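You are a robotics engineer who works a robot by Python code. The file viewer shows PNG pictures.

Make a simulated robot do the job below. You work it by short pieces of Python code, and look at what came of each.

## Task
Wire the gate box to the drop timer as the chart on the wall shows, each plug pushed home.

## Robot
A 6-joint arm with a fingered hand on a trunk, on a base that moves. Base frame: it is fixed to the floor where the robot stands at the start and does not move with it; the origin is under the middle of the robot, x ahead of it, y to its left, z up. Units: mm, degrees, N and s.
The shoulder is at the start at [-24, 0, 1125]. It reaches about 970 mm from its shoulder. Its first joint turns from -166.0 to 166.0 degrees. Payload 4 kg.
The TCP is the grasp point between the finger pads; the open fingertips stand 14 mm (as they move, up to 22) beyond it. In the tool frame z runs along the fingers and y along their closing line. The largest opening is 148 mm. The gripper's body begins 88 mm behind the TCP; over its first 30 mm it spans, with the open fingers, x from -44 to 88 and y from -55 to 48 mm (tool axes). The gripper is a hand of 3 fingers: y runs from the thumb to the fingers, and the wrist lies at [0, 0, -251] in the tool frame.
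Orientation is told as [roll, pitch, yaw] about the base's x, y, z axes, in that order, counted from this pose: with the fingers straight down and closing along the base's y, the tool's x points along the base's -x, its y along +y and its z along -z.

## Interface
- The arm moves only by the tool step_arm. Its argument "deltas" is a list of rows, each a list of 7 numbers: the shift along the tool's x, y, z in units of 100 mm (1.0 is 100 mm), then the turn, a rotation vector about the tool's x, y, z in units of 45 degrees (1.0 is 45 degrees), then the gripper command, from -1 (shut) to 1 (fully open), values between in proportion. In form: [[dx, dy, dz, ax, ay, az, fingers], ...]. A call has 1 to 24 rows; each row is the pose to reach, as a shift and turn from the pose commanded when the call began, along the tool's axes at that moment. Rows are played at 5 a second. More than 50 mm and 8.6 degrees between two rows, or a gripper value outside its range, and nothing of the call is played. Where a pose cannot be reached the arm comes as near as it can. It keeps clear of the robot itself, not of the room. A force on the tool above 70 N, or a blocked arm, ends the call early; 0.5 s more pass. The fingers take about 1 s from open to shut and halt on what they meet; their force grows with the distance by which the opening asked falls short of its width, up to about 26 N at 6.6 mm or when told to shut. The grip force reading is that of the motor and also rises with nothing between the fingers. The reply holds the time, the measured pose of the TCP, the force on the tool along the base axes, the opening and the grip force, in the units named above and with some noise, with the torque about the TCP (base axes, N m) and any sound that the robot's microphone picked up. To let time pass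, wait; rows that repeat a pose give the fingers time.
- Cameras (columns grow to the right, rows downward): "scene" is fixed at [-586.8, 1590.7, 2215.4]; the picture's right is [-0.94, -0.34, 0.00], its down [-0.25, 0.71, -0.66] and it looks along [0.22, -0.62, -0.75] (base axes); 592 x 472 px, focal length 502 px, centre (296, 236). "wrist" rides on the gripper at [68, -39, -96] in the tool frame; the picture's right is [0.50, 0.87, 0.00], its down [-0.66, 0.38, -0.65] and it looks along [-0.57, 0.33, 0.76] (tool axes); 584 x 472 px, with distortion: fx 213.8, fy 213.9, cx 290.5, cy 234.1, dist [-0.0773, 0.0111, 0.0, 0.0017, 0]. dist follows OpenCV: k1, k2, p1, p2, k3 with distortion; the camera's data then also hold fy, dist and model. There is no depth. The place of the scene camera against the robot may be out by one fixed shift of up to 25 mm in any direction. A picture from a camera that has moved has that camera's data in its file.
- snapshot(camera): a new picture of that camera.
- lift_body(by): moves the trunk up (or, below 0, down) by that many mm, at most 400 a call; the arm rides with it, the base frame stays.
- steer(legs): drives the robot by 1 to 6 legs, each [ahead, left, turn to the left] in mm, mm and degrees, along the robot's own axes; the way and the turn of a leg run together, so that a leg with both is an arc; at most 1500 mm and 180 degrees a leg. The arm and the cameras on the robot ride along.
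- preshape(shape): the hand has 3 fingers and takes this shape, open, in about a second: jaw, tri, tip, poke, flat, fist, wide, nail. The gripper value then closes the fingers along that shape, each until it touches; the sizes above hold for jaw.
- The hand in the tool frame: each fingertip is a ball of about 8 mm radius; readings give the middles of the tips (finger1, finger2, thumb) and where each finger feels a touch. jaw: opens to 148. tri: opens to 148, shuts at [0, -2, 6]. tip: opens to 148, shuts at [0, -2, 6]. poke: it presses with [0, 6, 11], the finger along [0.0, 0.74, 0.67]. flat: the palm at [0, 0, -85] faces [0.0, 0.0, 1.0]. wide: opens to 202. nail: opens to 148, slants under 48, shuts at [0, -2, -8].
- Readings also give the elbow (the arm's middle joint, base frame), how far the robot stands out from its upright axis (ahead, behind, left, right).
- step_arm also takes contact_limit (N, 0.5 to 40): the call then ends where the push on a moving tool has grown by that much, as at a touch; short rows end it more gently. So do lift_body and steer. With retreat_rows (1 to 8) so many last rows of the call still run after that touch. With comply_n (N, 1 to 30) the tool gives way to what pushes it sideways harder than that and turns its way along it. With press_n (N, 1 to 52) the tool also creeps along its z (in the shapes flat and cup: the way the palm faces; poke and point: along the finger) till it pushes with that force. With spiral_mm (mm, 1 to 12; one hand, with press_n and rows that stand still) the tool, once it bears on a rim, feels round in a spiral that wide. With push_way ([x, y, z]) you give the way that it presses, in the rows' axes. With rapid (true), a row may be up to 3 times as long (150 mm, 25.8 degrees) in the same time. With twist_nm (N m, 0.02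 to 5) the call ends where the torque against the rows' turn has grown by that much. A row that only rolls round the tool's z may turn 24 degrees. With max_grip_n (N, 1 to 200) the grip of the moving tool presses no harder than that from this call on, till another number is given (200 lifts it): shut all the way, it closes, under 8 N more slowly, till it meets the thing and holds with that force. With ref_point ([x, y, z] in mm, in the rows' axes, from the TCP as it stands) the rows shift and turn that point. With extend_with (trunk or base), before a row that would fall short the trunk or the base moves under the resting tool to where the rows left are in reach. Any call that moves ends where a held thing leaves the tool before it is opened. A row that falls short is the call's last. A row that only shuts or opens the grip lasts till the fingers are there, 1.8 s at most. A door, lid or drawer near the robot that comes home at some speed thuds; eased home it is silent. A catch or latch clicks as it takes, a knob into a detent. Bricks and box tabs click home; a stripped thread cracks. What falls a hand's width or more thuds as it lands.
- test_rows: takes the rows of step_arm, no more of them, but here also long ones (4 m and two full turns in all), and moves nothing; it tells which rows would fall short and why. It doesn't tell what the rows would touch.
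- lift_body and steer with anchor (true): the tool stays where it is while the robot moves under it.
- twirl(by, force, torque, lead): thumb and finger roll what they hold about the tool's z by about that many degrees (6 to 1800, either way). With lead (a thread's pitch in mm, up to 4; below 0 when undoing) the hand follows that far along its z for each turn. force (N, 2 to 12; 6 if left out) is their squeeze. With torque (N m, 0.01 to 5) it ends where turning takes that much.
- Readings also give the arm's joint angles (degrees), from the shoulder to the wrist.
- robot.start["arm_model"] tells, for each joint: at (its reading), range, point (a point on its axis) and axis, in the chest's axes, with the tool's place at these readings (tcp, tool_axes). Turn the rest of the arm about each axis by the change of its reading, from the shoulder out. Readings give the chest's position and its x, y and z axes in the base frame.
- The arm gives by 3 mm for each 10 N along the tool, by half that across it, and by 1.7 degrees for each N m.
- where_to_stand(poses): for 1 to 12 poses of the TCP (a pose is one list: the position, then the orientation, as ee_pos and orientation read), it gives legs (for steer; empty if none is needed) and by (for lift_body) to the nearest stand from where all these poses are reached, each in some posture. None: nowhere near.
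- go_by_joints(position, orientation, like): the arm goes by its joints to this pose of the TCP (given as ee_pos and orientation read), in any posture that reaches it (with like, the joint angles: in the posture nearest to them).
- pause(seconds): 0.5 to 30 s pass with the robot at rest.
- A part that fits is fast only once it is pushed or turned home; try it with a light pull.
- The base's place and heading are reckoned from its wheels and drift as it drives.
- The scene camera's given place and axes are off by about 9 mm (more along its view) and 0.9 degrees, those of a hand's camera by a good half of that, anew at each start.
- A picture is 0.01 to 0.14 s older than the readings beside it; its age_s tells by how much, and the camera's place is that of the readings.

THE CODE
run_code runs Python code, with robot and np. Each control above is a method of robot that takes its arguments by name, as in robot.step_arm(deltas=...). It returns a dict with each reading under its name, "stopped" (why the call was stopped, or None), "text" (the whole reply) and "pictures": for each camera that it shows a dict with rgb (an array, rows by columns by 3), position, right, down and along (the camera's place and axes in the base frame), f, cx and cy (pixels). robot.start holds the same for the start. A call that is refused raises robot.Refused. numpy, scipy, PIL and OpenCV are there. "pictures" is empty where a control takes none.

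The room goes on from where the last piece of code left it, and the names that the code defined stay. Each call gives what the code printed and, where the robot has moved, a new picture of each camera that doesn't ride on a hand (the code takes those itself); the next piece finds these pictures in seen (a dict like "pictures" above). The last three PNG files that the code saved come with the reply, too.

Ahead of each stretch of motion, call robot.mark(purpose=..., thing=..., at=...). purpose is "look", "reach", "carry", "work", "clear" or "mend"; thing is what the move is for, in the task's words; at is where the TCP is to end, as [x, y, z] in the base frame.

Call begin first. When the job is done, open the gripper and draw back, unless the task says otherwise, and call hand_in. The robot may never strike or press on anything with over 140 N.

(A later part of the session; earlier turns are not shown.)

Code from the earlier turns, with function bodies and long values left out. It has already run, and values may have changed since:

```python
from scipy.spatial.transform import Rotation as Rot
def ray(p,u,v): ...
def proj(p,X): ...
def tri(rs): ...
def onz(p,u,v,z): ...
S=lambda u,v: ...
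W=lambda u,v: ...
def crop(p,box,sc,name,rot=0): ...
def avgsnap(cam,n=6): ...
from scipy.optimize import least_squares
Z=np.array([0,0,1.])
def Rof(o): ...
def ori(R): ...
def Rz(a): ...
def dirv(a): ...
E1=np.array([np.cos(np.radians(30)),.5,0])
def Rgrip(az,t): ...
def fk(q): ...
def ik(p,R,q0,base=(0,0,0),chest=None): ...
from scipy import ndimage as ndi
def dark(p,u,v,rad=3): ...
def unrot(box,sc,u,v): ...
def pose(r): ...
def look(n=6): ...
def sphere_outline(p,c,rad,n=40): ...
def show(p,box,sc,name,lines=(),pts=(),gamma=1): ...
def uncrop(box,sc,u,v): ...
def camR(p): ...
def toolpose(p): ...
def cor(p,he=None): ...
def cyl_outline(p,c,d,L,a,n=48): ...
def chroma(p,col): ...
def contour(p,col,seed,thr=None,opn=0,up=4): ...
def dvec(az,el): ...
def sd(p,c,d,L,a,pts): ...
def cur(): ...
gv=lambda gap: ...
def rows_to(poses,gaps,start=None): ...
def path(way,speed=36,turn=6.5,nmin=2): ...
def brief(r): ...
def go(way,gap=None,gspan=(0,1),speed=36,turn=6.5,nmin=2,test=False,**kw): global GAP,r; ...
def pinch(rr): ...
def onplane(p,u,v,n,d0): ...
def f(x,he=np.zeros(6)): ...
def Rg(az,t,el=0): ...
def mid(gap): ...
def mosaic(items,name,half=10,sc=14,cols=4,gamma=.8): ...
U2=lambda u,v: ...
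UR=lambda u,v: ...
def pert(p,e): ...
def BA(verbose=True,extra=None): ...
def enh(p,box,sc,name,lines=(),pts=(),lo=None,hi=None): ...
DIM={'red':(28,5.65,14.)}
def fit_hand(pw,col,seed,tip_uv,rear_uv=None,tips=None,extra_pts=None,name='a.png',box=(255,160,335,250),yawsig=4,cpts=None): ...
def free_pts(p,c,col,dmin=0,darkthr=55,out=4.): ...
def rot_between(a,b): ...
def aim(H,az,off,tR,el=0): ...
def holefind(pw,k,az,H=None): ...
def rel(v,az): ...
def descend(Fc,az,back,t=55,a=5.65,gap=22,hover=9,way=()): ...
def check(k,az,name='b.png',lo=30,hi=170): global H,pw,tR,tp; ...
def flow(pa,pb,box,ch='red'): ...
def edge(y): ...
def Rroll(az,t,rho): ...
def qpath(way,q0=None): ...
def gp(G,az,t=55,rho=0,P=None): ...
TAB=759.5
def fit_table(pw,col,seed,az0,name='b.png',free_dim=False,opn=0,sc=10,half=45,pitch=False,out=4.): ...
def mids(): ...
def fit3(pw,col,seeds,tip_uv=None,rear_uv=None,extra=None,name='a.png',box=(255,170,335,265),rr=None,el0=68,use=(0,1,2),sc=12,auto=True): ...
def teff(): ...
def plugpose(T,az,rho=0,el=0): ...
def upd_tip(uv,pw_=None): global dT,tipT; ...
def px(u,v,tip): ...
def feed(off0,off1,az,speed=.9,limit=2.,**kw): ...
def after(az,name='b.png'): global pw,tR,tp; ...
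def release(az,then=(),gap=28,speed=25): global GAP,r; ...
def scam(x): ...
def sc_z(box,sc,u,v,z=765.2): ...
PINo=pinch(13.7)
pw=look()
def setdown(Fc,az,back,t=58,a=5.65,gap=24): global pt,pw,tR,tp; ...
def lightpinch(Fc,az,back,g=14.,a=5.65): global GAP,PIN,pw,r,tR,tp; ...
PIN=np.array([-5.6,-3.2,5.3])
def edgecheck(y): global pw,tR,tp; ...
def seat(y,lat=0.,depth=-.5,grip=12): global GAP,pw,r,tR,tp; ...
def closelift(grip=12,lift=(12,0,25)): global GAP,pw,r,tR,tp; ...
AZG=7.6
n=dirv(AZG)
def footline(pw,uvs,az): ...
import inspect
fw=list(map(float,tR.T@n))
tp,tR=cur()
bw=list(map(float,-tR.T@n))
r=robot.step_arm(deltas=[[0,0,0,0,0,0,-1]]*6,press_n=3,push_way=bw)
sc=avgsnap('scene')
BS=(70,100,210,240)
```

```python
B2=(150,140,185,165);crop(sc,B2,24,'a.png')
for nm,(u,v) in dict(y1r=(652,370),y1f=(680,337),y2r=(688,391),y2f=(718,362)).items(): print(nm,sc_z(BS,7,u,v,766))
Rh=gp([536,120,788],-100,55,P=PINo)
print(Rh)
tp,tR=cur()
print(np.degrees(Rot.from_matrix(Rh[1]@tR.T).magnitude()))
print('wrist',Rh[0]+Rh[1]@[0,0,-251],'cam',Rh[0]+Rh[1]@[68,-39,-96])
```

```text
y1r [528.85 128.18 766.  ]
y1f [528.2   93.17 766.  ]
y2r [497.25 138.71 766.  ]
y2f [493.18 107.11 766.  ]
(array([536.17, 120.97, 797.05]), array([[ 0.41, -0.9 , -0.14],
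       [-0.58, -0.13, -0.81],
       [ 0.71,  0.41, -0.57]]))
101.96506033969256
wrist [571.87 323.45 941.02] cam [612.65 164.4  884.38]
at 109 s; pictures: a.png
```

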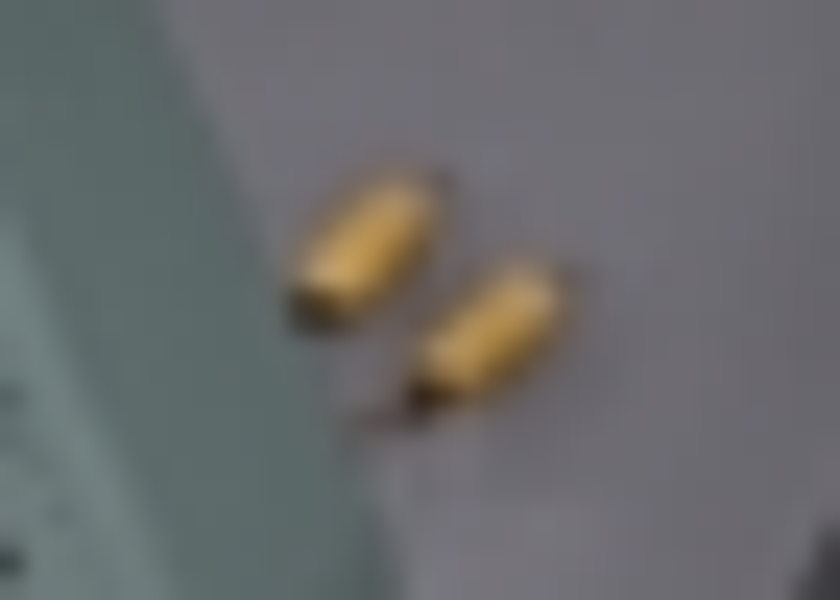

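```python
def boxdist(P):
    # distance of points to timer / gate boxes
    P=np.atleast_2d(P);n_=dirv(7.5);l_=dirv(97.5);out=[]
    for (c0,c1,top) in(((637,292),(662,97),897),((602,560),(629,365),857)):
        a=np.r_[c0,0]@n_;l0,l1=sorted([np.r_[c0,0]@l_,np.r_[c1,0]@l_])
        dx=np.clip(a-P@n_,0,None);dl=np.clip(np.maximum(l0-P@l_,P@l_-l1),0,None);dz=np.clip(P[:,2]-top,0,None)
        out.append(np.sqrt(dx**2+dl**2+dz**2))
    return np.min(out,0)
def clear(poses):
    for p_,R_ in poses:
        pts=np.array([[0,0,6],[68,-39,-96],[0,0,-110],[0,0,-251],[52,30,-40],[-52,30,-40],[0,-60,-40]])@R_.T+p_
        print(p_.round(),boxdist(pts).round(),pts[:,2].round()-760)
W=[gp([535,290,850],-35,62,P=PINo),gp([526,170,815],-82,57,P=PINo),gp([531,120,790],-96,56,P=PINo)]
tp,tR=cur()
ps=go([(tp-5*n+6*Z,tR),(tp-14*n+34*Z,tR)]+W,speed=30,turn=7.2,test=True);clear(ps)
```

```text
18 every row is in reach
fingertips at the last pose, as now bent (base frame): [[529.0, 111.0, 807.0], [520.0, 120.0, 794.0], [540.0, 119.0, 793.0]]
[589. 398. 812.] [ 28. 107. 137. 272.  58.  87.  75.] [ 50. 121.  87. 132. 122.  36.  37.]
[582. 397. 836.] [ 35. 121. 145. 283.  77.  95.  82.] [ 74. 144. 111. 156. 145.  59.  61.]
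[573. 389. 843.] [ 46. 125. 154. 290.  88. 110.  86.] [ 81. 154. 121. 170. 153.  68.  70.]
[562. 373. 849.] [ 58. 130. 164. 297. 100. 127.  92.] [ 87. 163. 130. 183. 160.  75.  77.]
[552. 352. 854.] [ 72. 135. 173. 301. 112. 146.  98.] [ 91. 169. 138. 194. 165.  81.  83.]
[543. 329. 857.] [ 89. 138. 180. 303. 116. 160. 103.] [ 94. 174. 144. 204. 168.  86.  87.]
[536. 306. 858.] [ 97. 137. 184. 299. 115. 170. 106.] [ 96. 177. 148. 212. 170.  89.  90.]
[533. 288. 859.] [100. 133. 182. 290. 115. 176. 104.] [ 96. 179. 151. 217. 171.  91.  91.]
[531. 271. 858.] [104. 127. 178. 277. 116. 179. 100.] [ 95. 179. 151. 218. 169.  90.  91.]
[530. 256. 855.] [108. 121. 173. 263. 118. 182.  99.] [ 92. 177. 149. 218. 167.  88.  89.]
[528. 241. 851.] [112. 104. 166. 246. 120. 183.  96.] [ 88. 174. 146. 217. 163.  84.  85.]
[527. 226. 845.] [115.  89. 156. 228. 121. 184.  88.] [ 82. 169. 142. 214. 157.  80.  81.]
[527. 210. 839.] [119.  76. 146. 209. 122. 183.  82.] [ 76. 164. 137. 211. 151.  74.  75.]
[526. 194. 833.] [122.  68. 137. 189. 124. 181.  79.] [ 69. 158. 131. 206. 145.  68.  69.]
[526. 176. 826.] [125.  61. 129. 169. 125. 179.  75.] [ 62. 151. 125. 202. 138.  62.  62.]
[527. 155. 817.] [128.  55. 120. 148. 127. 175.  72.] [ 54. 143. 117. 195. 129.  54.  54.]
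[530. 132. 805.] [128.  50. 111. 118. 127. 169.  67.] [ 42. 131. 106. 185. 117.  42.  42.]
[531. 121. 799.] [128.  48. 106. 101. 127. 166.  65.] [ 36. 125. 101. 179. 111.  37.  37.]
at 109 s; pictures: scene
```

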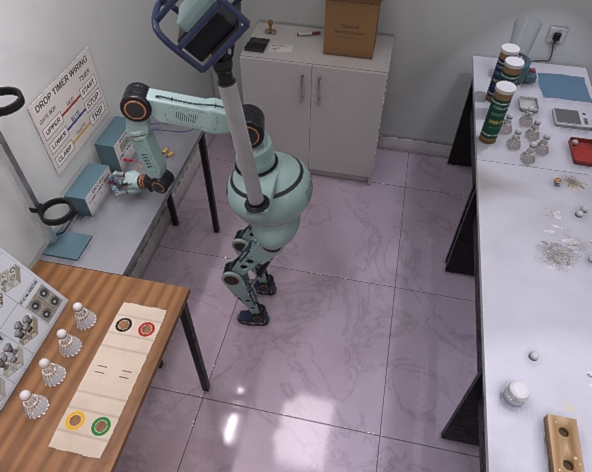

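```python
robot.mark(purpose='clear',thing='red plug in UPPER',at=list(tp-14*n+34*Z))
r=robot.step_arm(deltas=[[0,0,0,0,0,0,gv(24)]],max_grip_n=7);GAP=24;brief(r)
tp,tR=cur()
robot.mark(purpose='reach',thing='yellow lead plug',at=list(W[-1][0]))
go([(tp-5*n+6*Z,tR),(tp-14*n+34*Z,tR)]+W,gap=27.5,gspan=(0,.1),speed=26,turn=7.2)
pw=look(12);tp,tR=toolpose(pw)
show(pw,(0,0,584,472),2,'a.png',gamma=.8);show(pw,(210,150,370,310),7,'b.png',gamma=.7)
```

```text
time: 110.6 | ee_pos: [599.0, 399.5, 802.8] | orientation: [55.6, 55.7, -118.1] | contact_force: [-0.6, 0.0, -0.1] | mean force: [0.3, 0.29, 0.3] | moment: [0.0, -0.03, -0.01] | finger_gap: 24.0 | finger_force: 0.1 | fingertips: [[17.1, 10.1, 5.7], [-18.2, 10.0, 5.9], [-0.3, -20.0, 5.9]] | joint angles: [-11.9, 60.7, 0.0, 120.8, 19.7, -80.4, 62.2] | joints allow a turn about the tool's z of: [110.0, -230.0]
time: 114.8 | ee_pos: [530.0, 120.4, 799.4] | orientation: [37.0, 45.9, 130.0] | contact_force: [-0.2, -0.3, -0.1] | moment: [0.01, -0.02, 0.01] | finger_gap: 26.0 | finger_force: 0.1 | fingertips: [[16.9, 11.3, 5.5], [-18.9, 11.1, 5.3], [-0.1, -21.3, 6.3]] | joint angles: [2.1, 57.6, 0.0, 93.6, 115.7, -63.2, 36.5] | joints allow a turn about the tool's z of: [130.0, -210.0]
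at 115 s; pictures: scene, a.png, b.png
```

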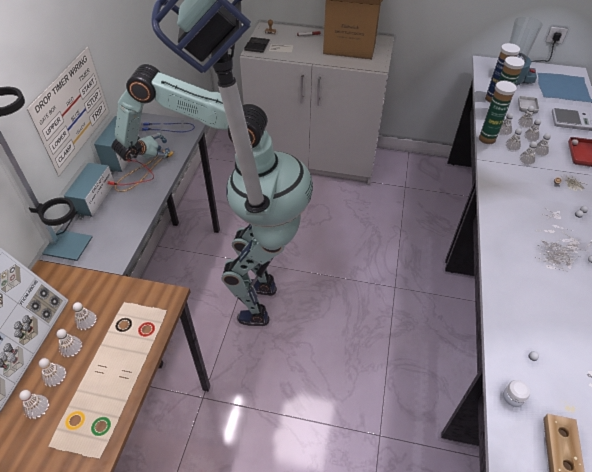

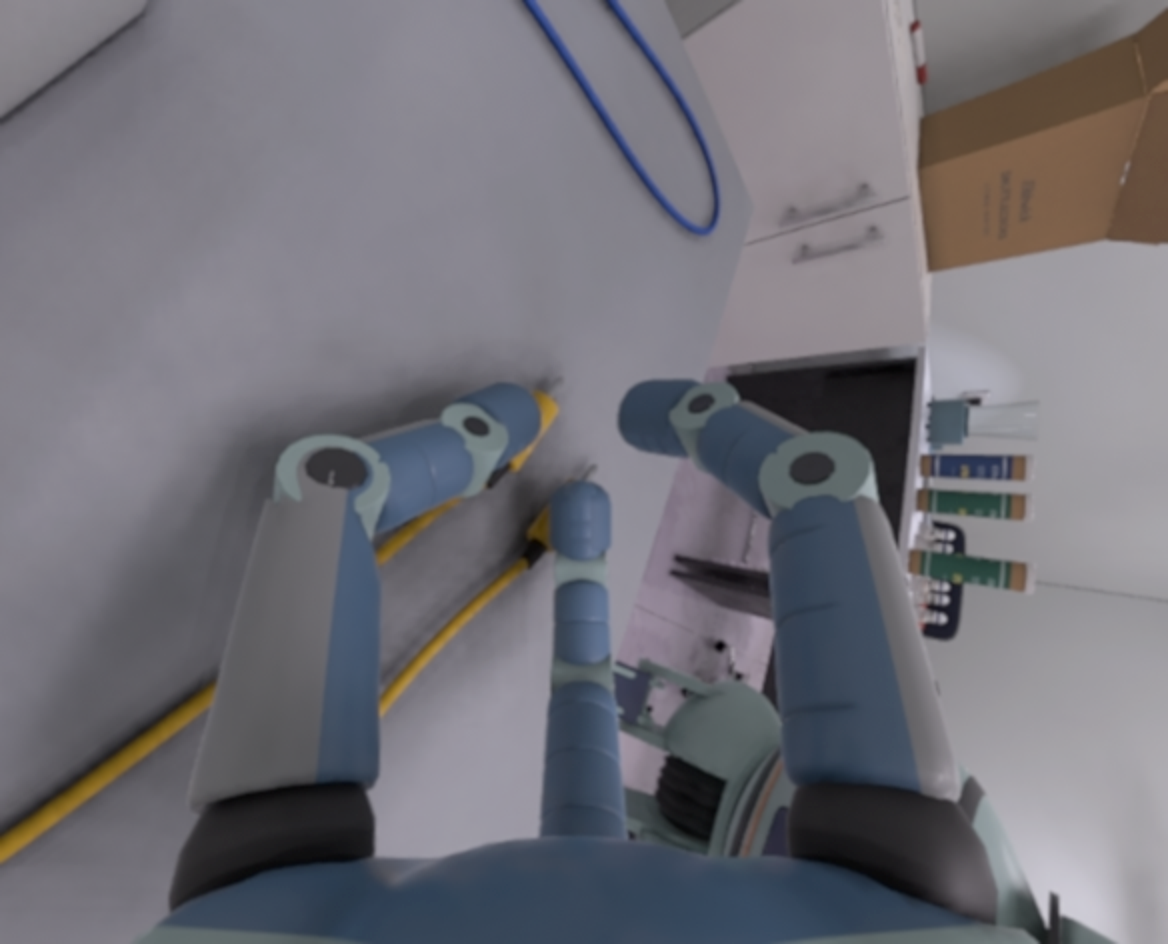

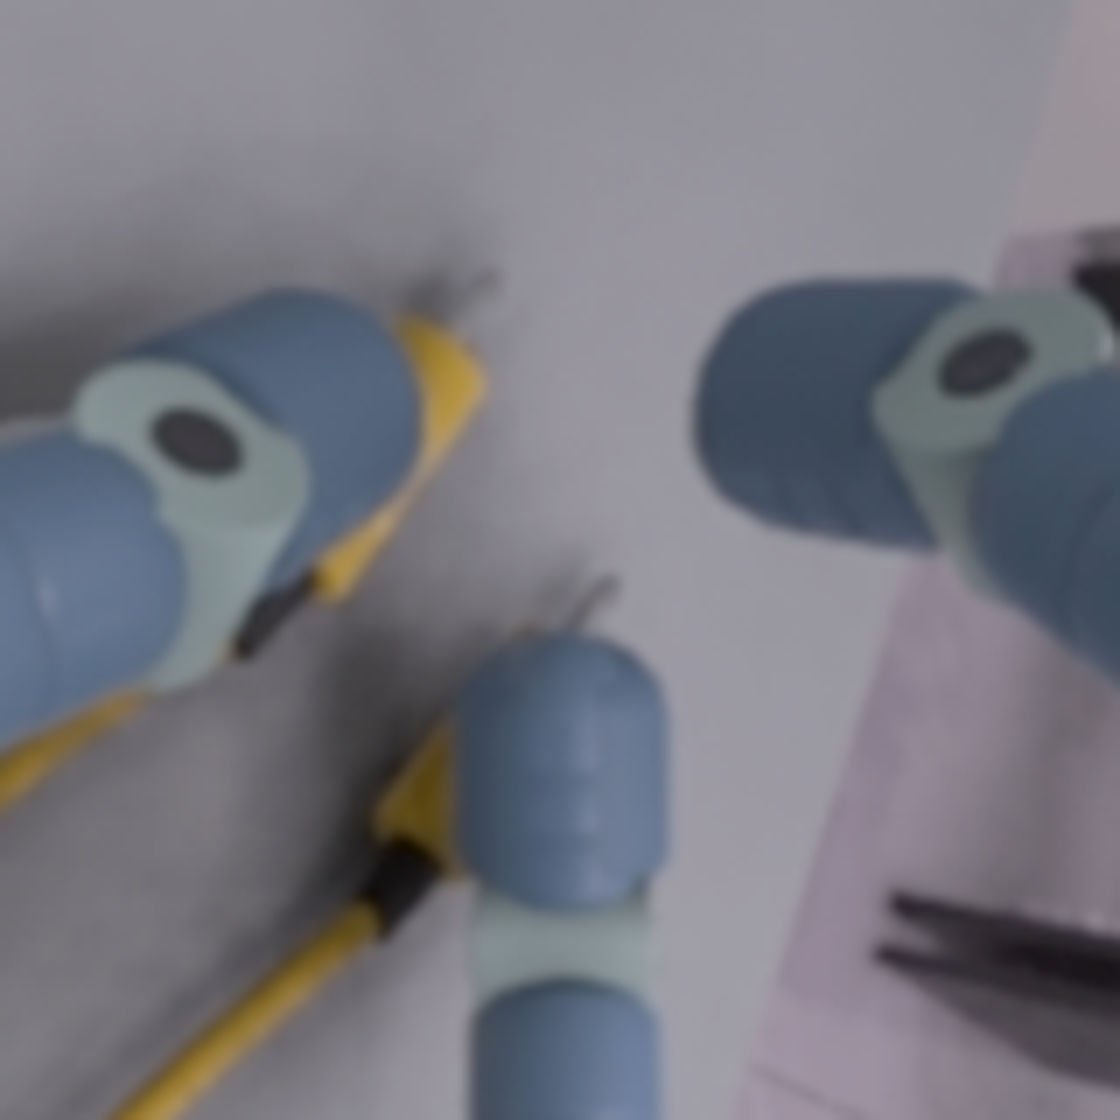

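```python
DIM['yellow']=(31,6.6,14.);COL='yellow'
B7=(210,150);p=cor(pw)
s1=uncrop(B7,7,450,385)
FA,azA=fit_table(pw,'yellow',s1,-96,free_dim=True,half=40,sc=13,out=3.)
enh(pw,(235,180,310,290),10,'a.png',lo=30,hi=180)
for nm,(u,v,z) in dict(tip1=(497,275,766),tip2=(616,580,766),rel1=(240,655,765),rel2=(372,920,765)).items(): print(nm,onz(p,*uncrop(B7,7,u,v),z))
sc=avgsnap('scene');crop(sc,BS,7,'c.png')
```

```text
yellow front [522.93  87.15 753.74] az -96.2 el -0.0 L 184.3 a -5.76 res 0.11 n 46
tip1 [530.13  81.62 766.  ]
tip2 [494.37  96.74 766.  ]
rel1 [532.5  132.21 765.  ]
rel2 [502.83 145.58 765.  ]
at 115 s; pictures: b.png, a.png, c.png
```

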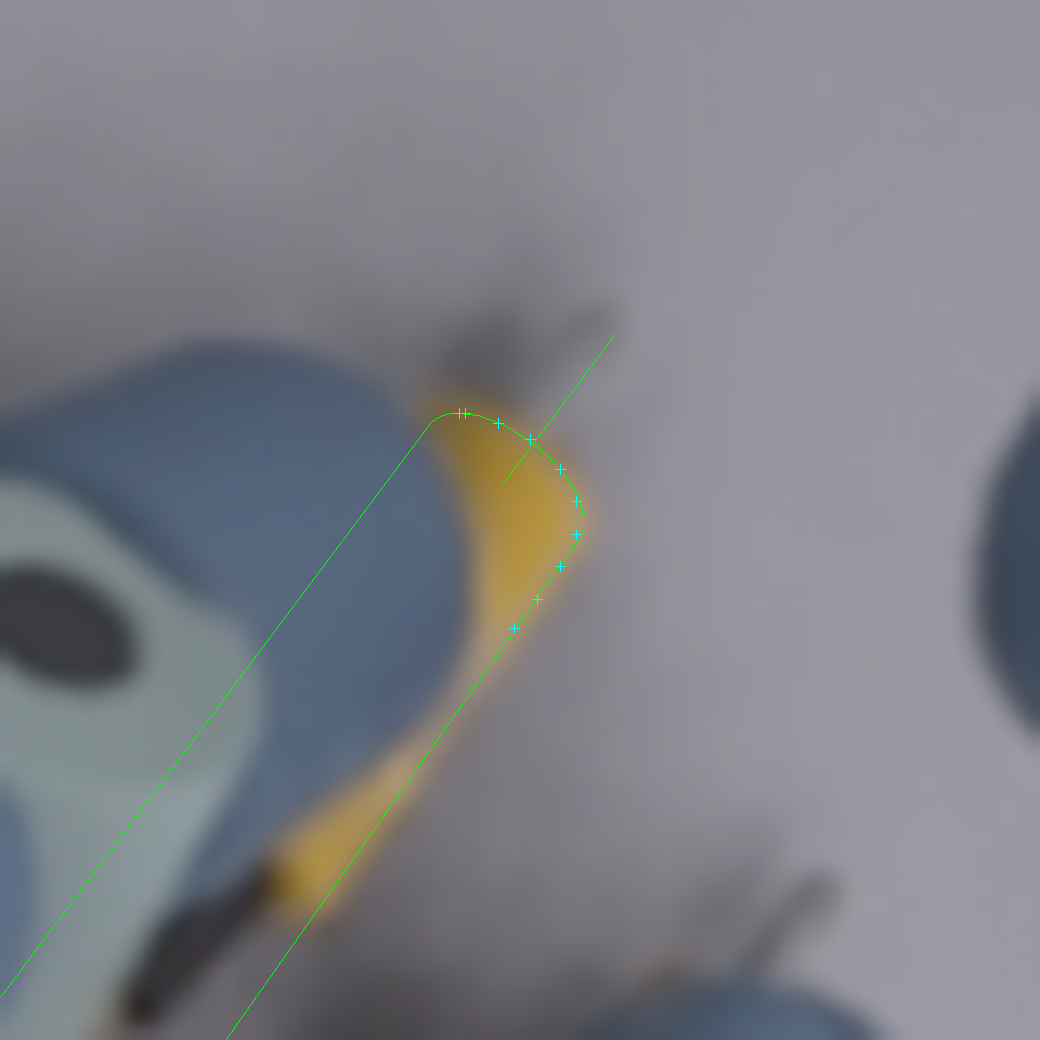

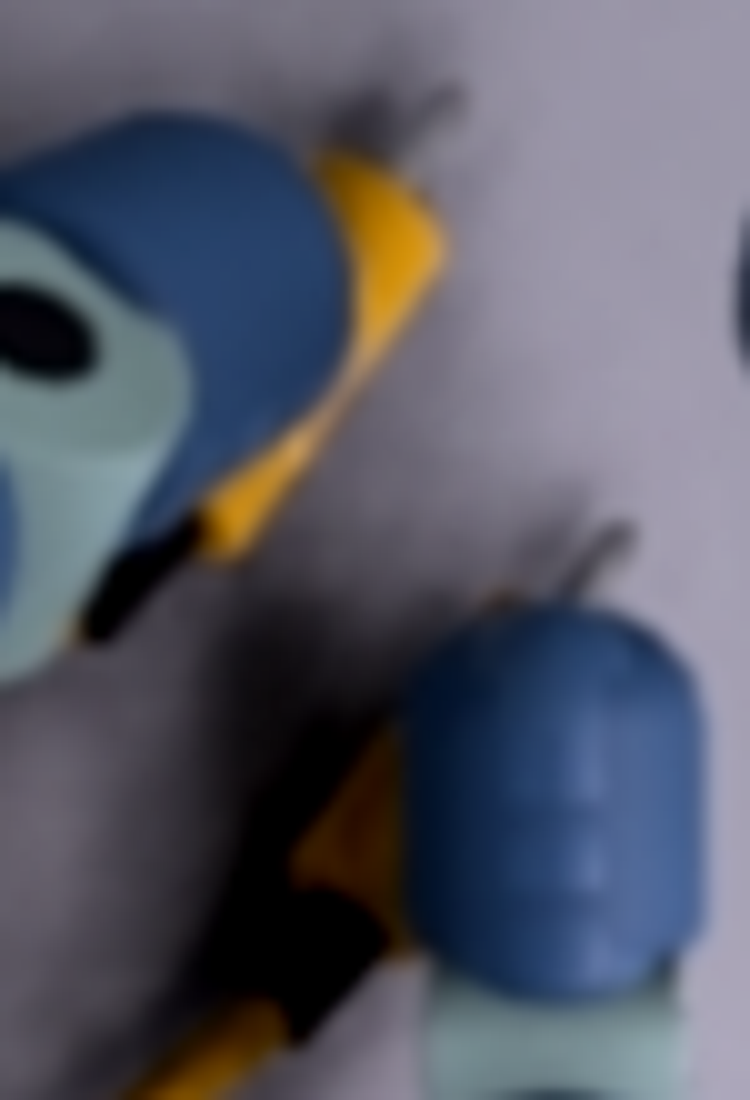

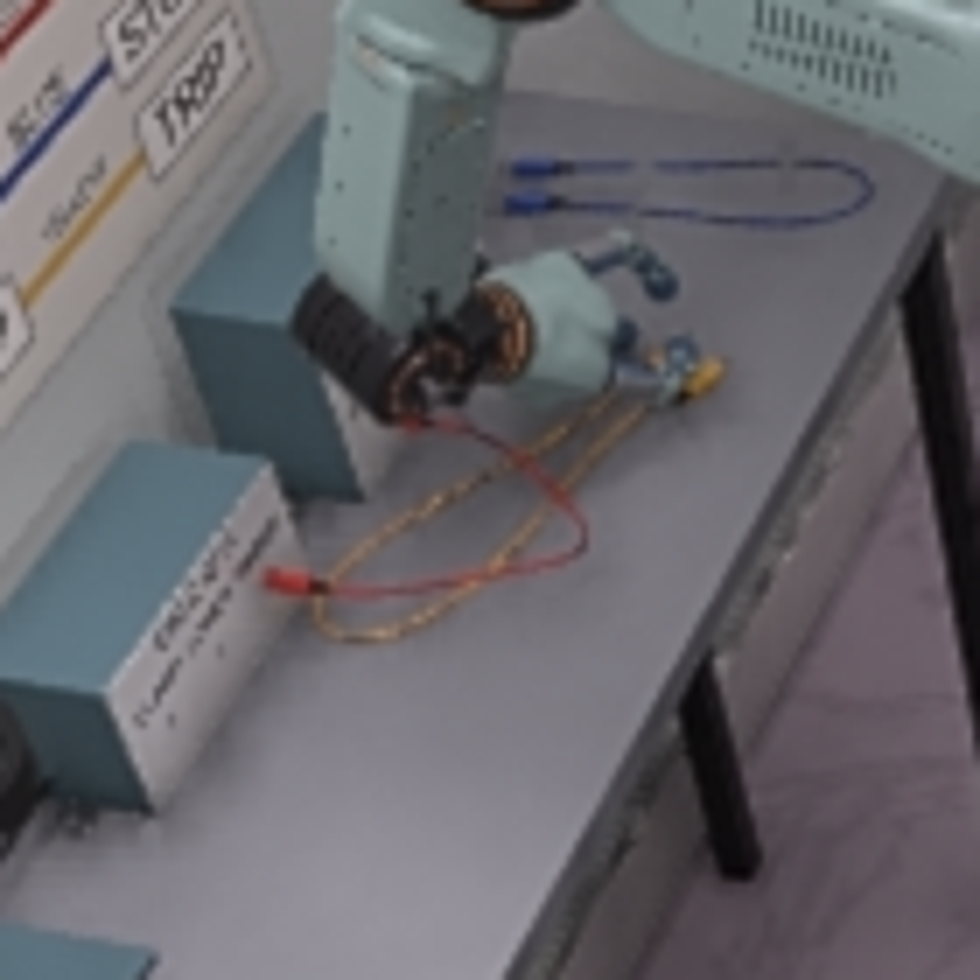

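```python
bx=(235,180);U=lambda L:np.array([uncrop(bx,10,*q) for q in L])
c1=U([(322,155),(350,149),(390,168),(425,198),(448,240),(432,282),(402,330),(335,425),(282,510),(252,555),(228,563)]);t1=U([(465,88)])[0]
c2=U([(500,590),(385,722),(340,788),(293,860),(400,952)]);t2=U([(634,524)])[0]
def f(x):
    L,a,PL=x[6:9];res=[]
    for c,t,y in((c1,t1,x[:3]),(c2,t2,x[3:6])):
        Fc=np.r_[y[:2],TAB+a];d=dirv(y[2]);res+=[sd(p,Fc-L/2*d,d,L,a,c),proj(p,Fc+PL*d)[0]-t]
    return np.concatenate(res)
s=least_squares(f,[531,96,-94,497,110,-100,30,6.5,14]);x=s.x;print(x,np.sqrt(np.diag(np.linalg.inv(s.jac.T@s.jac)))*.4,s.fun.round(2))
L,a,PL=x[6:9];ls=[]
for y in(x[:3],x[3:6]):
    Fc=np.r_[y[:2],TAB+a];d=dirv(y[2]);ls+=[cyl_outline(p,Fc-L/2*d,d,L,a)[0],proj(p,np.array([Fc,Fc+PL*d]))]
show(pw,(235,180,310,290),10,'a.png',ls,gamma=.7)
```

```text
[ 530.35   93.48  -94.64  496.44  108.86 -102.25  156.01    5.77   13.3 ] [  0.21   0.29   1.43   0.35   0.53   0.81 358.64   0.12   0.43] [ 0.26  0.42 -0.03 -0.21 -0.11  0.34  0.5   0.18  0.48  0.47 -1.09  0.31  0.04 -0.27  0.46 -0.05 -0.77 -0.64 -0.12  0.11]
at 115 s; pictures: a.png
```

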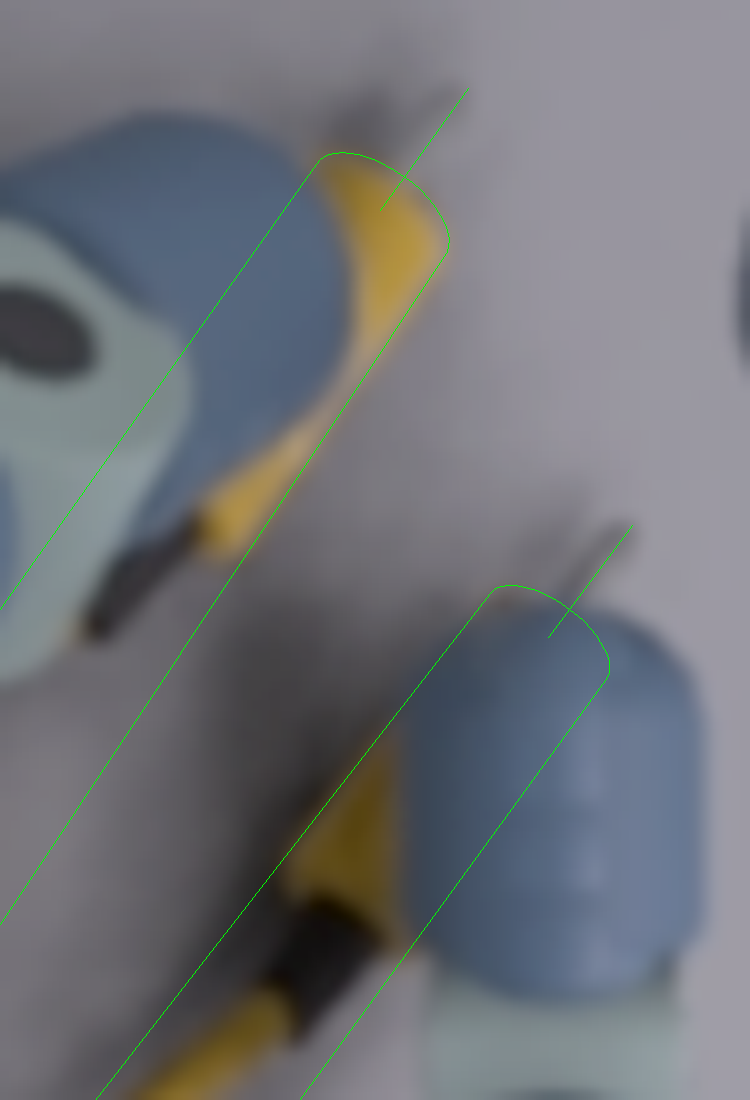

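```python
DIM['yellow']=DIM['red']
s=least_squares(lambda y:f(np.r_[y,28,5.65,14]),x[:6]);print(s.x,s.fun.round(1))
Y1,az1=np.r_[s.x[:2],TAB+5.65],s.x[2];Y2,az2=np.r_[s.x[3:5],TAB+5.65],s.x[5]
E2=np.cross(Z,E1)
for nm,uv,off in(('distal',(351,201.5),9),('middle',(406,234),11)):
    nrm=tR@E2;P_=onplane(p,*uv,nrm,nrm@(tp-off*nrm));q=tR.T@(P_-tp);print(nm,'r',q@E1,'z',q[2])
print(np.array(r['fingertips']))
```

```text
[ 530.18   93.44  -93.12  496.44  109.07 -102.14] [ 0.6  0.8  0.3 -0.  -0.1  0.4  0.4 -0.   0.1  0.   0.3  0.5 -0.8 -0.   0.5  0.  -0.7 -0.4  0.1 -0.3]
distal r 37.460869754598505 z -9.826754196203245
middle r 49.69913099982317 z -42.03185318643328
[[ 16.9  11.3   5.5]
 [-18.9  11.1   5.3]
 [ -0.1 -21.3   6.3]]
at 115 s; pictures: none, as the robot has not moved
```

```python
FA,azA=Y1,az1;a=5.65
R=Rgrip(azA,56);G=FA-21*dirv(azA);G=np.r_[G[:2],TAB+8.9];pt=G-R@pinch((a+6.2)/.866)
dA,lA=dirv(azA),dirv(azA+90)
robot.mark(purpose='reach',thing='yellow lead plug',at=list(pt))
go([(pt-24*dA+5*lA+17*Z,R),(pt-25*dA+6*lA+7*Z,R),(pt-13*dA+1.5*lA+5.5*Z,R),(pt+1*dA-1.5*lA+4.5*Z,R)],speed=5,turn=3,contact_limit=3)
pw=look();tp,tR=toolpose(pw);print('off',rel(tp-pt,azA),[(tp+tR@np.array(t_)).round(1) for t_ in r['fingertips']])
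p=cor(pw);show(pw,(210,150,370,310),7,'a.png',[cyl_outline(p,FA-14*dA,dA,28,a)[0]],gamma=.7)
```

```text
time: 118.0 | ee_pos: [529.3, 115.1, 782.8] | orientation: [36.3, 46.1, 132.9] | contact_force: [-0.1, 1.1, 0.0] | moment: [0.02, 0.04, -0.03] | finger_gap: 26.0 | finger_force: 0.1 | fingertips: [[16.9, 11.3, 5.5], [-17.6, 9.5, 5.8], [-0.1, -21.3, 6.3]] | joint angles: [2.4, 59.0, 0.0, 95.2, 110.9, -60.6, 39.5] | joints allow a turn about the tool's z of: [130.0, -210.0]
off [ 0.18 -2.02  4.43] [array([527.1,  99.7, 795.6]), array([512.5, 117.4, 769.8]), array([547.8, 115.3, 769.5])]
at 118 s; pictures: scene, a.png
```

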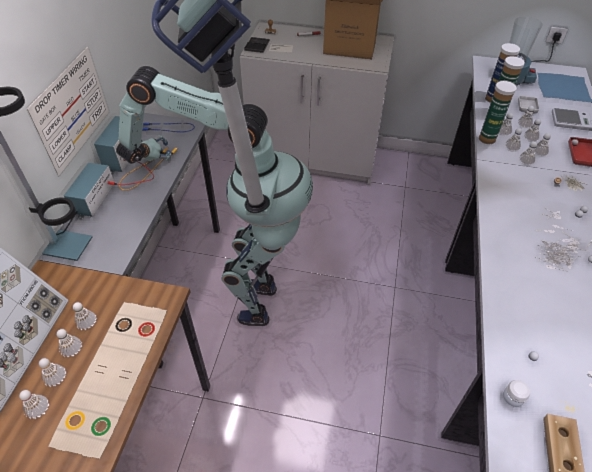

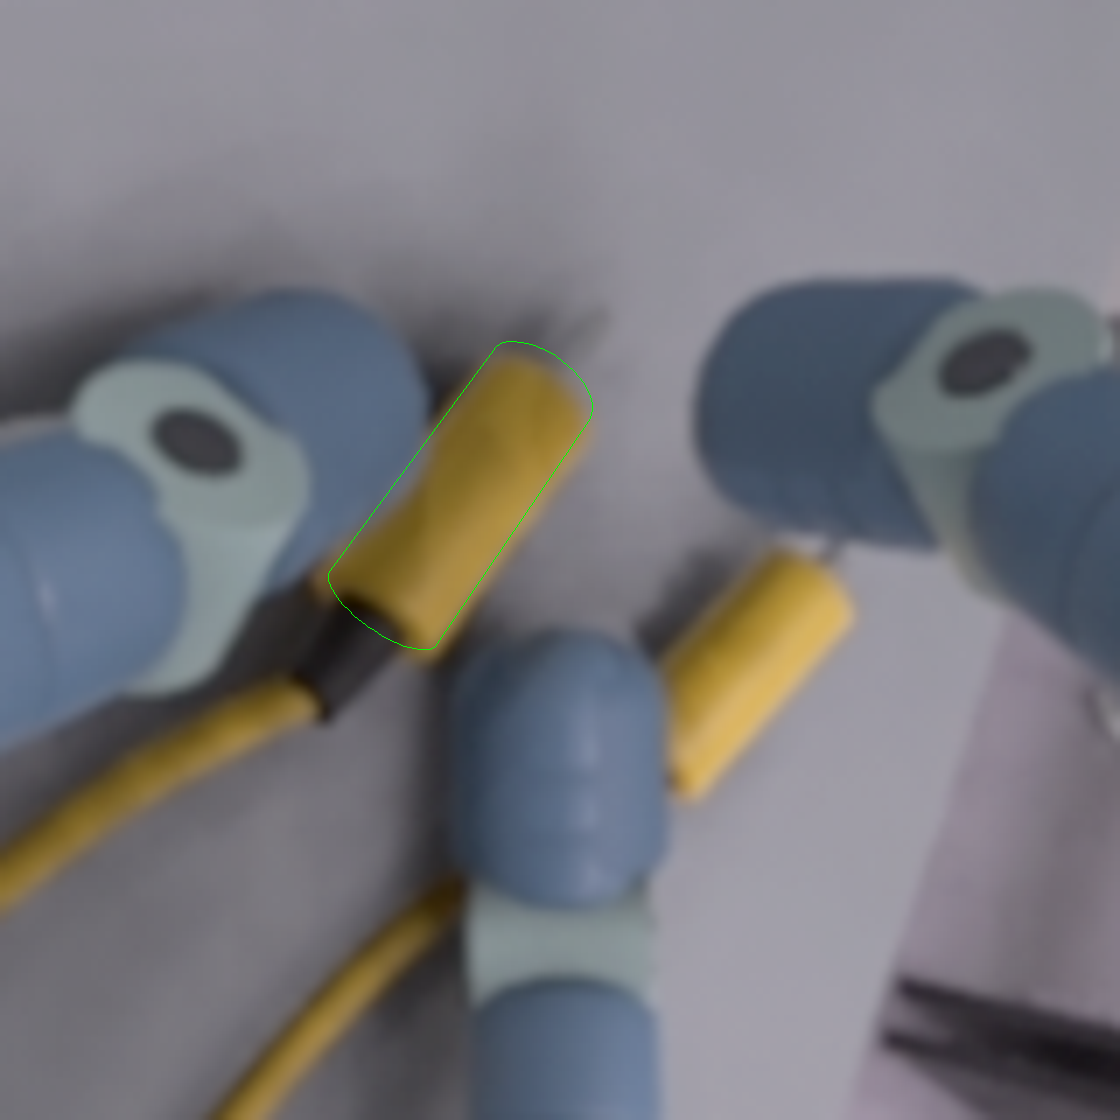

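```python
FA,azA=fit_table(pw,'yellow',uncrop(B7,7,470,500),-93,half=40,sc=12,out=3.)
Y2,az2=fit_table(pw,'yellow',uncrop(B7,7,760,660),-100,name='a.png',half=40,sc=12,out=3.)
for i in range(3): print(robot.snapshot(camera='wrist')['fingertips'])
print(r.get('touch'))
```

```text
yellow front [529.31  95.46 765.15] az -94.5 el -0.0 L 28.0 a 5.65 res 0.11 n 70
yellow front [482.4   82.32 765.15] az -108.7 el 0.0 L 28.0 a 5.65 res 0.15 n 93
Traceback (most recent call last):
  File "code82", line 3, in <module>
    for i in range(3): print(robot.snapshot(camera='wrist')['fingertips'])
                             ~~~~~~~~~~~~~~~~~~~~~~~~~~~~~~^^^^^^^^^^^^^^
KeyError: 'fingertips'
at 118 s; pictures: b.png, a.png
```

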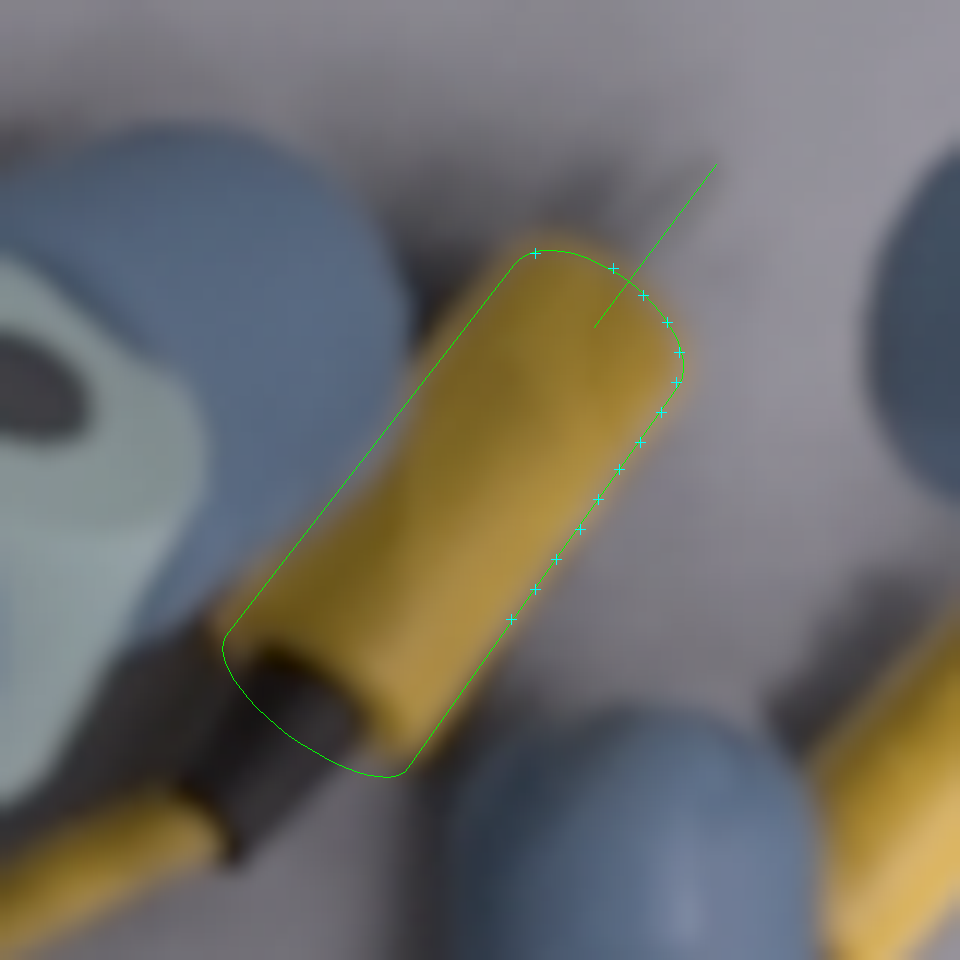

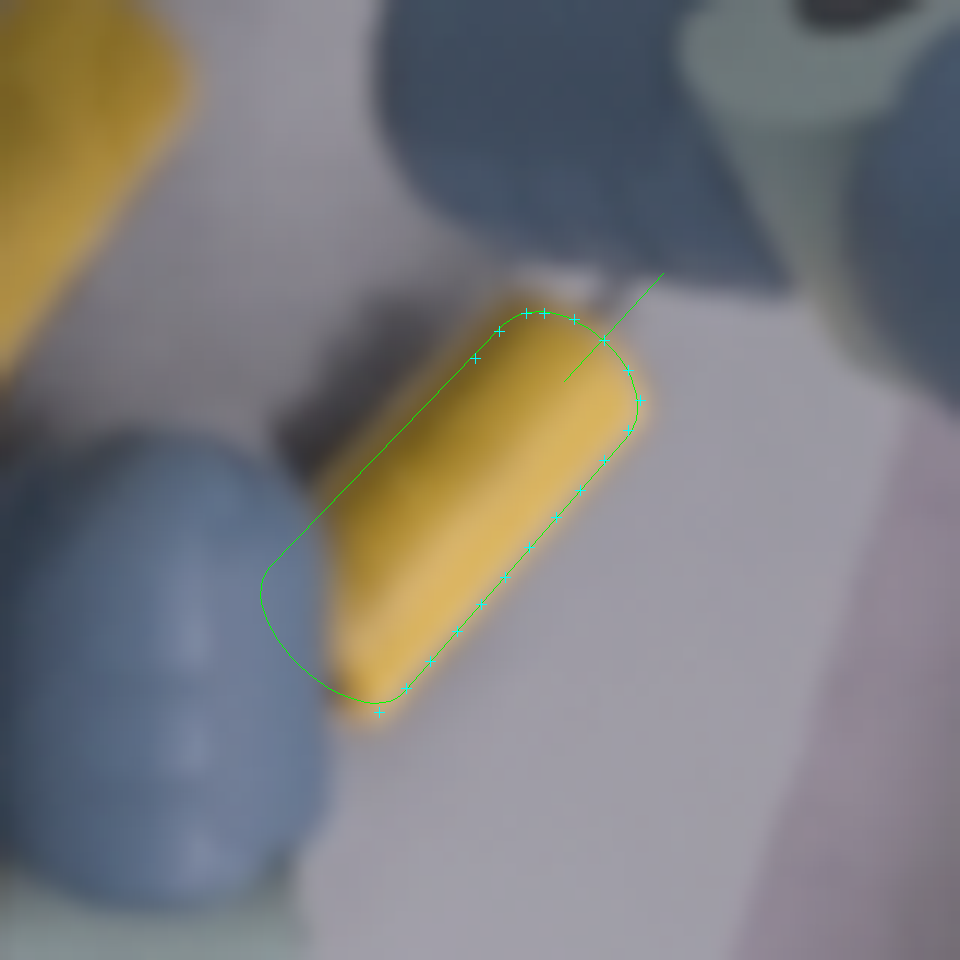

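```python
def edgepts(pw,Fc,d,L,a,col,rng=3.5):
    p=cor(pw);o=np.array(cyl_outline(p,Fc-L/2*d,d,L,a)[0]);s_=np.r_[0,np.cumsum(np.linalg.norm(np.diff(o,axis=0),axis=1))]
    k=np.arange(0,s_[-1],1.5);o=np.c_[np.interp(k,s_,o[:,0]),np.interp(k,s_,o[:,1])]
    t=np.roll(o,-1,0)-np.roll(o,1,0);t/=np.linalg.norm(t,axis=1)[:,None];n_=np.c_[t[:,1],-t[:,0]]
    if ((o-o.mean(0))*n_).sum()<0:n_=-n_
    C=chroma(pw,col);A=pw['f32'];ks=np.arange(-rng,rng+.01,.1);out=[]
    for q,m in zip(o,n_):
        Q=q+ks[:,None]*m;v=ndi.map_coordinates(C,Q[:,::-1].T,order=1);e=[ndi.map_coordinates(A[...,j],Q[-1:,::-1].T,order=1)[0] for j in range(3)]
        if v[0]-v[-1]<35 or (e[2]-e[0]>.17*e[2] and e[1]-e[0]>.05*e[2]):continue
        j=np.argmax(v<(v[0]+v[-1])/2);out.append(Q[j])
    return np.array(out)
p=cor(pw);ca=edgepts(pw,FA,dirv(azA),28,6,'yellow');cb=edgepts(pw,Y2,dirv(az2),28,6,'yellow')
def f(x):
    L,a=x[6:8];return np.concatenate([sd(p,np.r_[y[:2],TAB+a]-L/2*dirv(y[2]),dirv(y[2]),L,a,c) for c,y in((ca,x[:3]),(cb,x[3:6]))])
s=least_squares(f,np.r_[FA[:2],azA,Y2[:2],az2,28,6],loss='soft_l1',f_scale=.3);x=s.x;print(x,np.abs(s.fun).mean())
L,a=x[6:8]
show(pw,(245,185,340,275),11,'a.png',[cyl_outline(p,np.r_[y[:2],TAB+a]-L/2*dirv(y[2]),dirv(y[2]),L,a)[0] for y in(x[:3],x[3:6])],pts=np.r_[ca,cb][::2],gamma=.7)
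```

```text
[ 529.74   95.5   -94.29  483.13   82.63 -108.22   27.35    5.89] 0.15142400033775186
at 118 s; pictures: a.png
```

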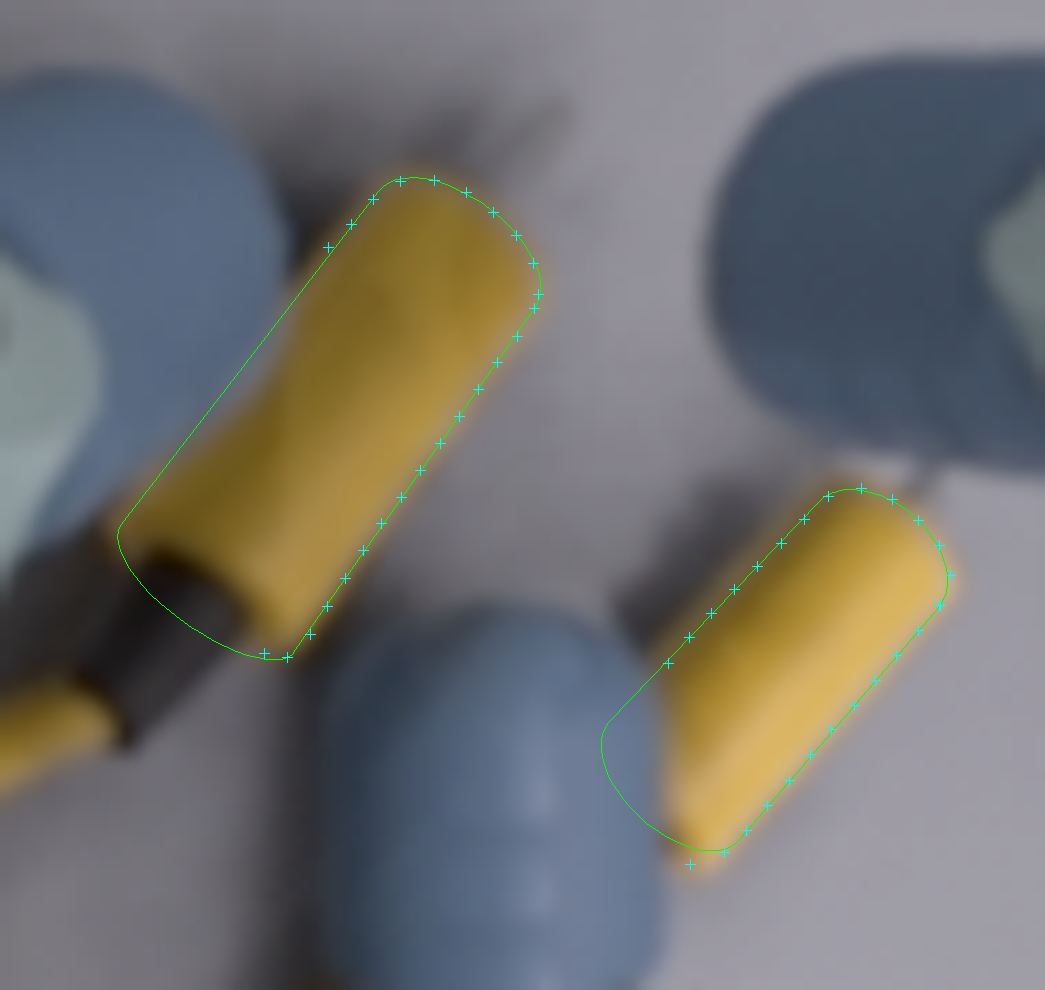

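```python
FA,azA=np.r_[x[:2],TAB+5.65],x[2];Y2,az2=np.r_[x[3:5],TAB+5.65],x[5]
for uv in[(455,890),(380,945),(300,1030),(230,1110)]: print(onz(p,*uncrop(B7,7,*uv),762.5))
print('y2 relief end',Y2-38*dirv(az2))
f2=np.array([-.866,.5,0])
for rr_,z_ in((21,6),(36,-10),(50,-42)): print((tp+tR@(rr_*f2+z_*Z)).round(1))
# distal joint from the picture: hub of finger2 seen at
q=np.cross(Z,f2);
print(r['text'])
```

```text
[505.99 135.43 762.5 ]
[510.71 143.92 762.5 ]
[513.84 154.05 762.5 ]
[516.07 162.68 762.5 ]
y2 relief end [495.01 118.73 765.15]
[511.3 117.3 769.7]
[499.2 135.4 772.4]
[488.6 166.5 784.4]
time: 118.0
ee_pos: [529.3, 115.1, 782.8]
orientation: [36.3, 46.1, 132.9]
contact_force: [-0.1, 1.1, 0.0]
moment: [0.02, 0.04, -0.03]
finger_gap: 26.0
finger_force: 0.1
shape: tip
fingertips: [[16.9, 11.3, 5.5], [-17.6, 9.5, 5.8], [-0.1, -21.3, 6.3]]
joint angles: [2.4, 59.0, 0.0, 95.2, 110.9, -60.6, 39.5]
elbow: [394.6, 305.3, 1240.5]
joints allow a turn about the tool's z of: [130.0, -210.0]
trunk travel left (down, up): [-275.0, 42.0]
robot x, y, heading: [63.6, 265.7, 9.5]
stands out: [542.0, 278.0, 348.0, 260.0]
chest position: [10.6, 256.8, 1129.5]
chest axes: [[0.9775, 0.1644, -0.1322], [-0.1658, 0.9862, -0.0001], [0.1303, 0.022, 0.9912]]
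at 118 s; pictures: none, as the robot has not moved
```

```python
R=Rgrip(azA,45);G=FA-21*dirv(azA);G=np.r_[G[:2],TAB+8.9];pt=G-R@pinch((a+6.2)/.866)
robot.mark(purpose='reach',thing='yellow lead plug',at=list(pt))
go([(pt+[0,0,4.5],R),(pt+[0,0,-1.0],R)],speed=3,turn=4,contact_limit=3)
pw=look();tp,tR=toolpose(pw);print('off',rel(tp-pt,azA),[(tp+tR@np.array(t_)).round(1) for t_ in r['fingertips']])
FA,azA=fit_table(pw,'yellow',proj(cor(pw),FA-10*dirv(azA))[0],azA,half=60,sc=9,out=3.)
```

```text
time: 119.9 | ee_pos: [531.6, 115.1, 782.5] | orientation: [26.9, 37.7, 124.9] | contact_force: [0.1, 0.8, 0.0] | moment: [-0.02, 0.02, 0.0] | finger_gap: 27.9 | finger_force: 0.2 | fingertips: [[16.9, 11.3, 5.5], [-18.1, 10.5, 5.8], [0.0, -22.0, 6.4]] | touch: [-, -, [-5.5, -22.5, 14.7]] | joint angles: [5.9, 54.4, 0.0, 97.4, 116.7, -50.8, 32.7] | joints allow a turn about the tool's z of: [140.0, -200.0] | stopped in row 6: the force on the tool changed by as much as was asked; the commanded pose now lies on the row's line, as far along as the tool got
off [1.04 0.6  3.52] [array([529.1,  96.6, 791.6]), array([513.9, 119.3, 769.7]), array([551. , 116.4, 768.7])]
yellow front [529.52  94.54 765.15] az -94.3 el -0.0 L 28.0 a 5.65 res 0.15 n 65
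at 120 s; pictures: scene, b.png
```

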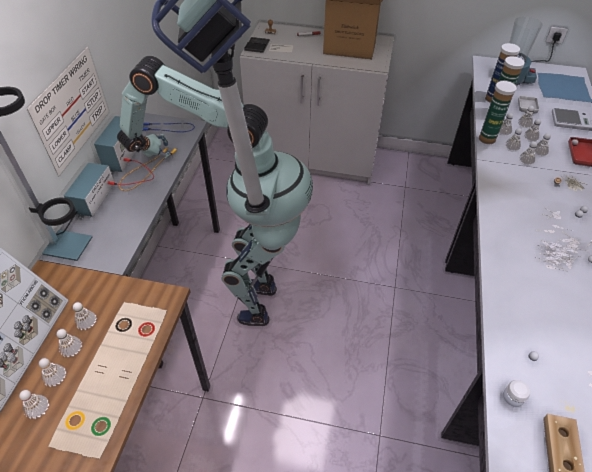

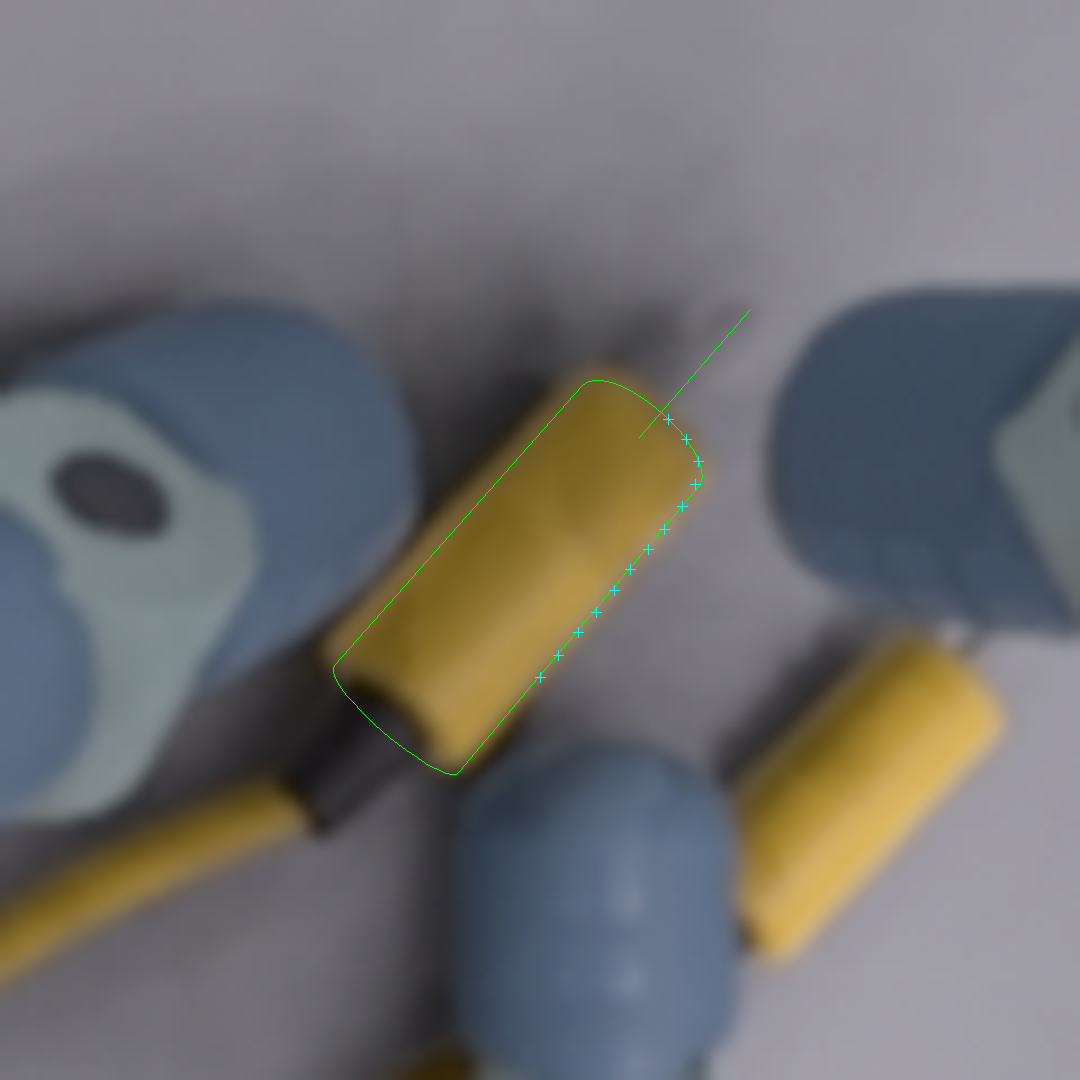

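```python
robot.mark(purpose='reach',thing='yellow lead plug',at=list(pt))
lightpinch(FA,azA,21,g=14.5)
FA,azA=fit_table(pw,'yellow',proj(cor(pw),FA-8*dirv(azA))[0],azA,half=60,sc=9,out=3.,pitch=True);print(PIN)
```

```text
time: 121.9 | ee_pos: [530.7, 115.9, 778.1] | orientation: [26.9, 37.9, 125.1] | contact_force: [0.3, 0.7, 6.2] | mean force: [0.28, 0.16, 3.21] | moment: [0.01, -0.08, 0.04] | finger_gap: 14.1 | finger_force: 0.1 | fingertips: [[12.9, 7.3, 4.8], [-13.7, 9.4, 6.3], [-0.2, -14.1, 4.8]] | touch: [-, [-11.5, 3.9, 9.8], [-5.0, -13.8, 14.2]] | joint angles: [5.8, 54.8, 0.0, 97.2, 116.4, -50.7, 33.2] | joints allow a turn about the tool's z of: [140.0, -200.0]
[array([530.2, 101.8, 784.4]), array([516.2, 117.3, 767.7]), array([543.3, 116.4, 768.7])]
yellow front [529.36  95.48 765.15] az -88.5 el -0.9 L 28.0 a 5.65 res 0.24 n 19
[-6.95 -2.35  5.55]
at 122 s; pictures: scene, b.png
```

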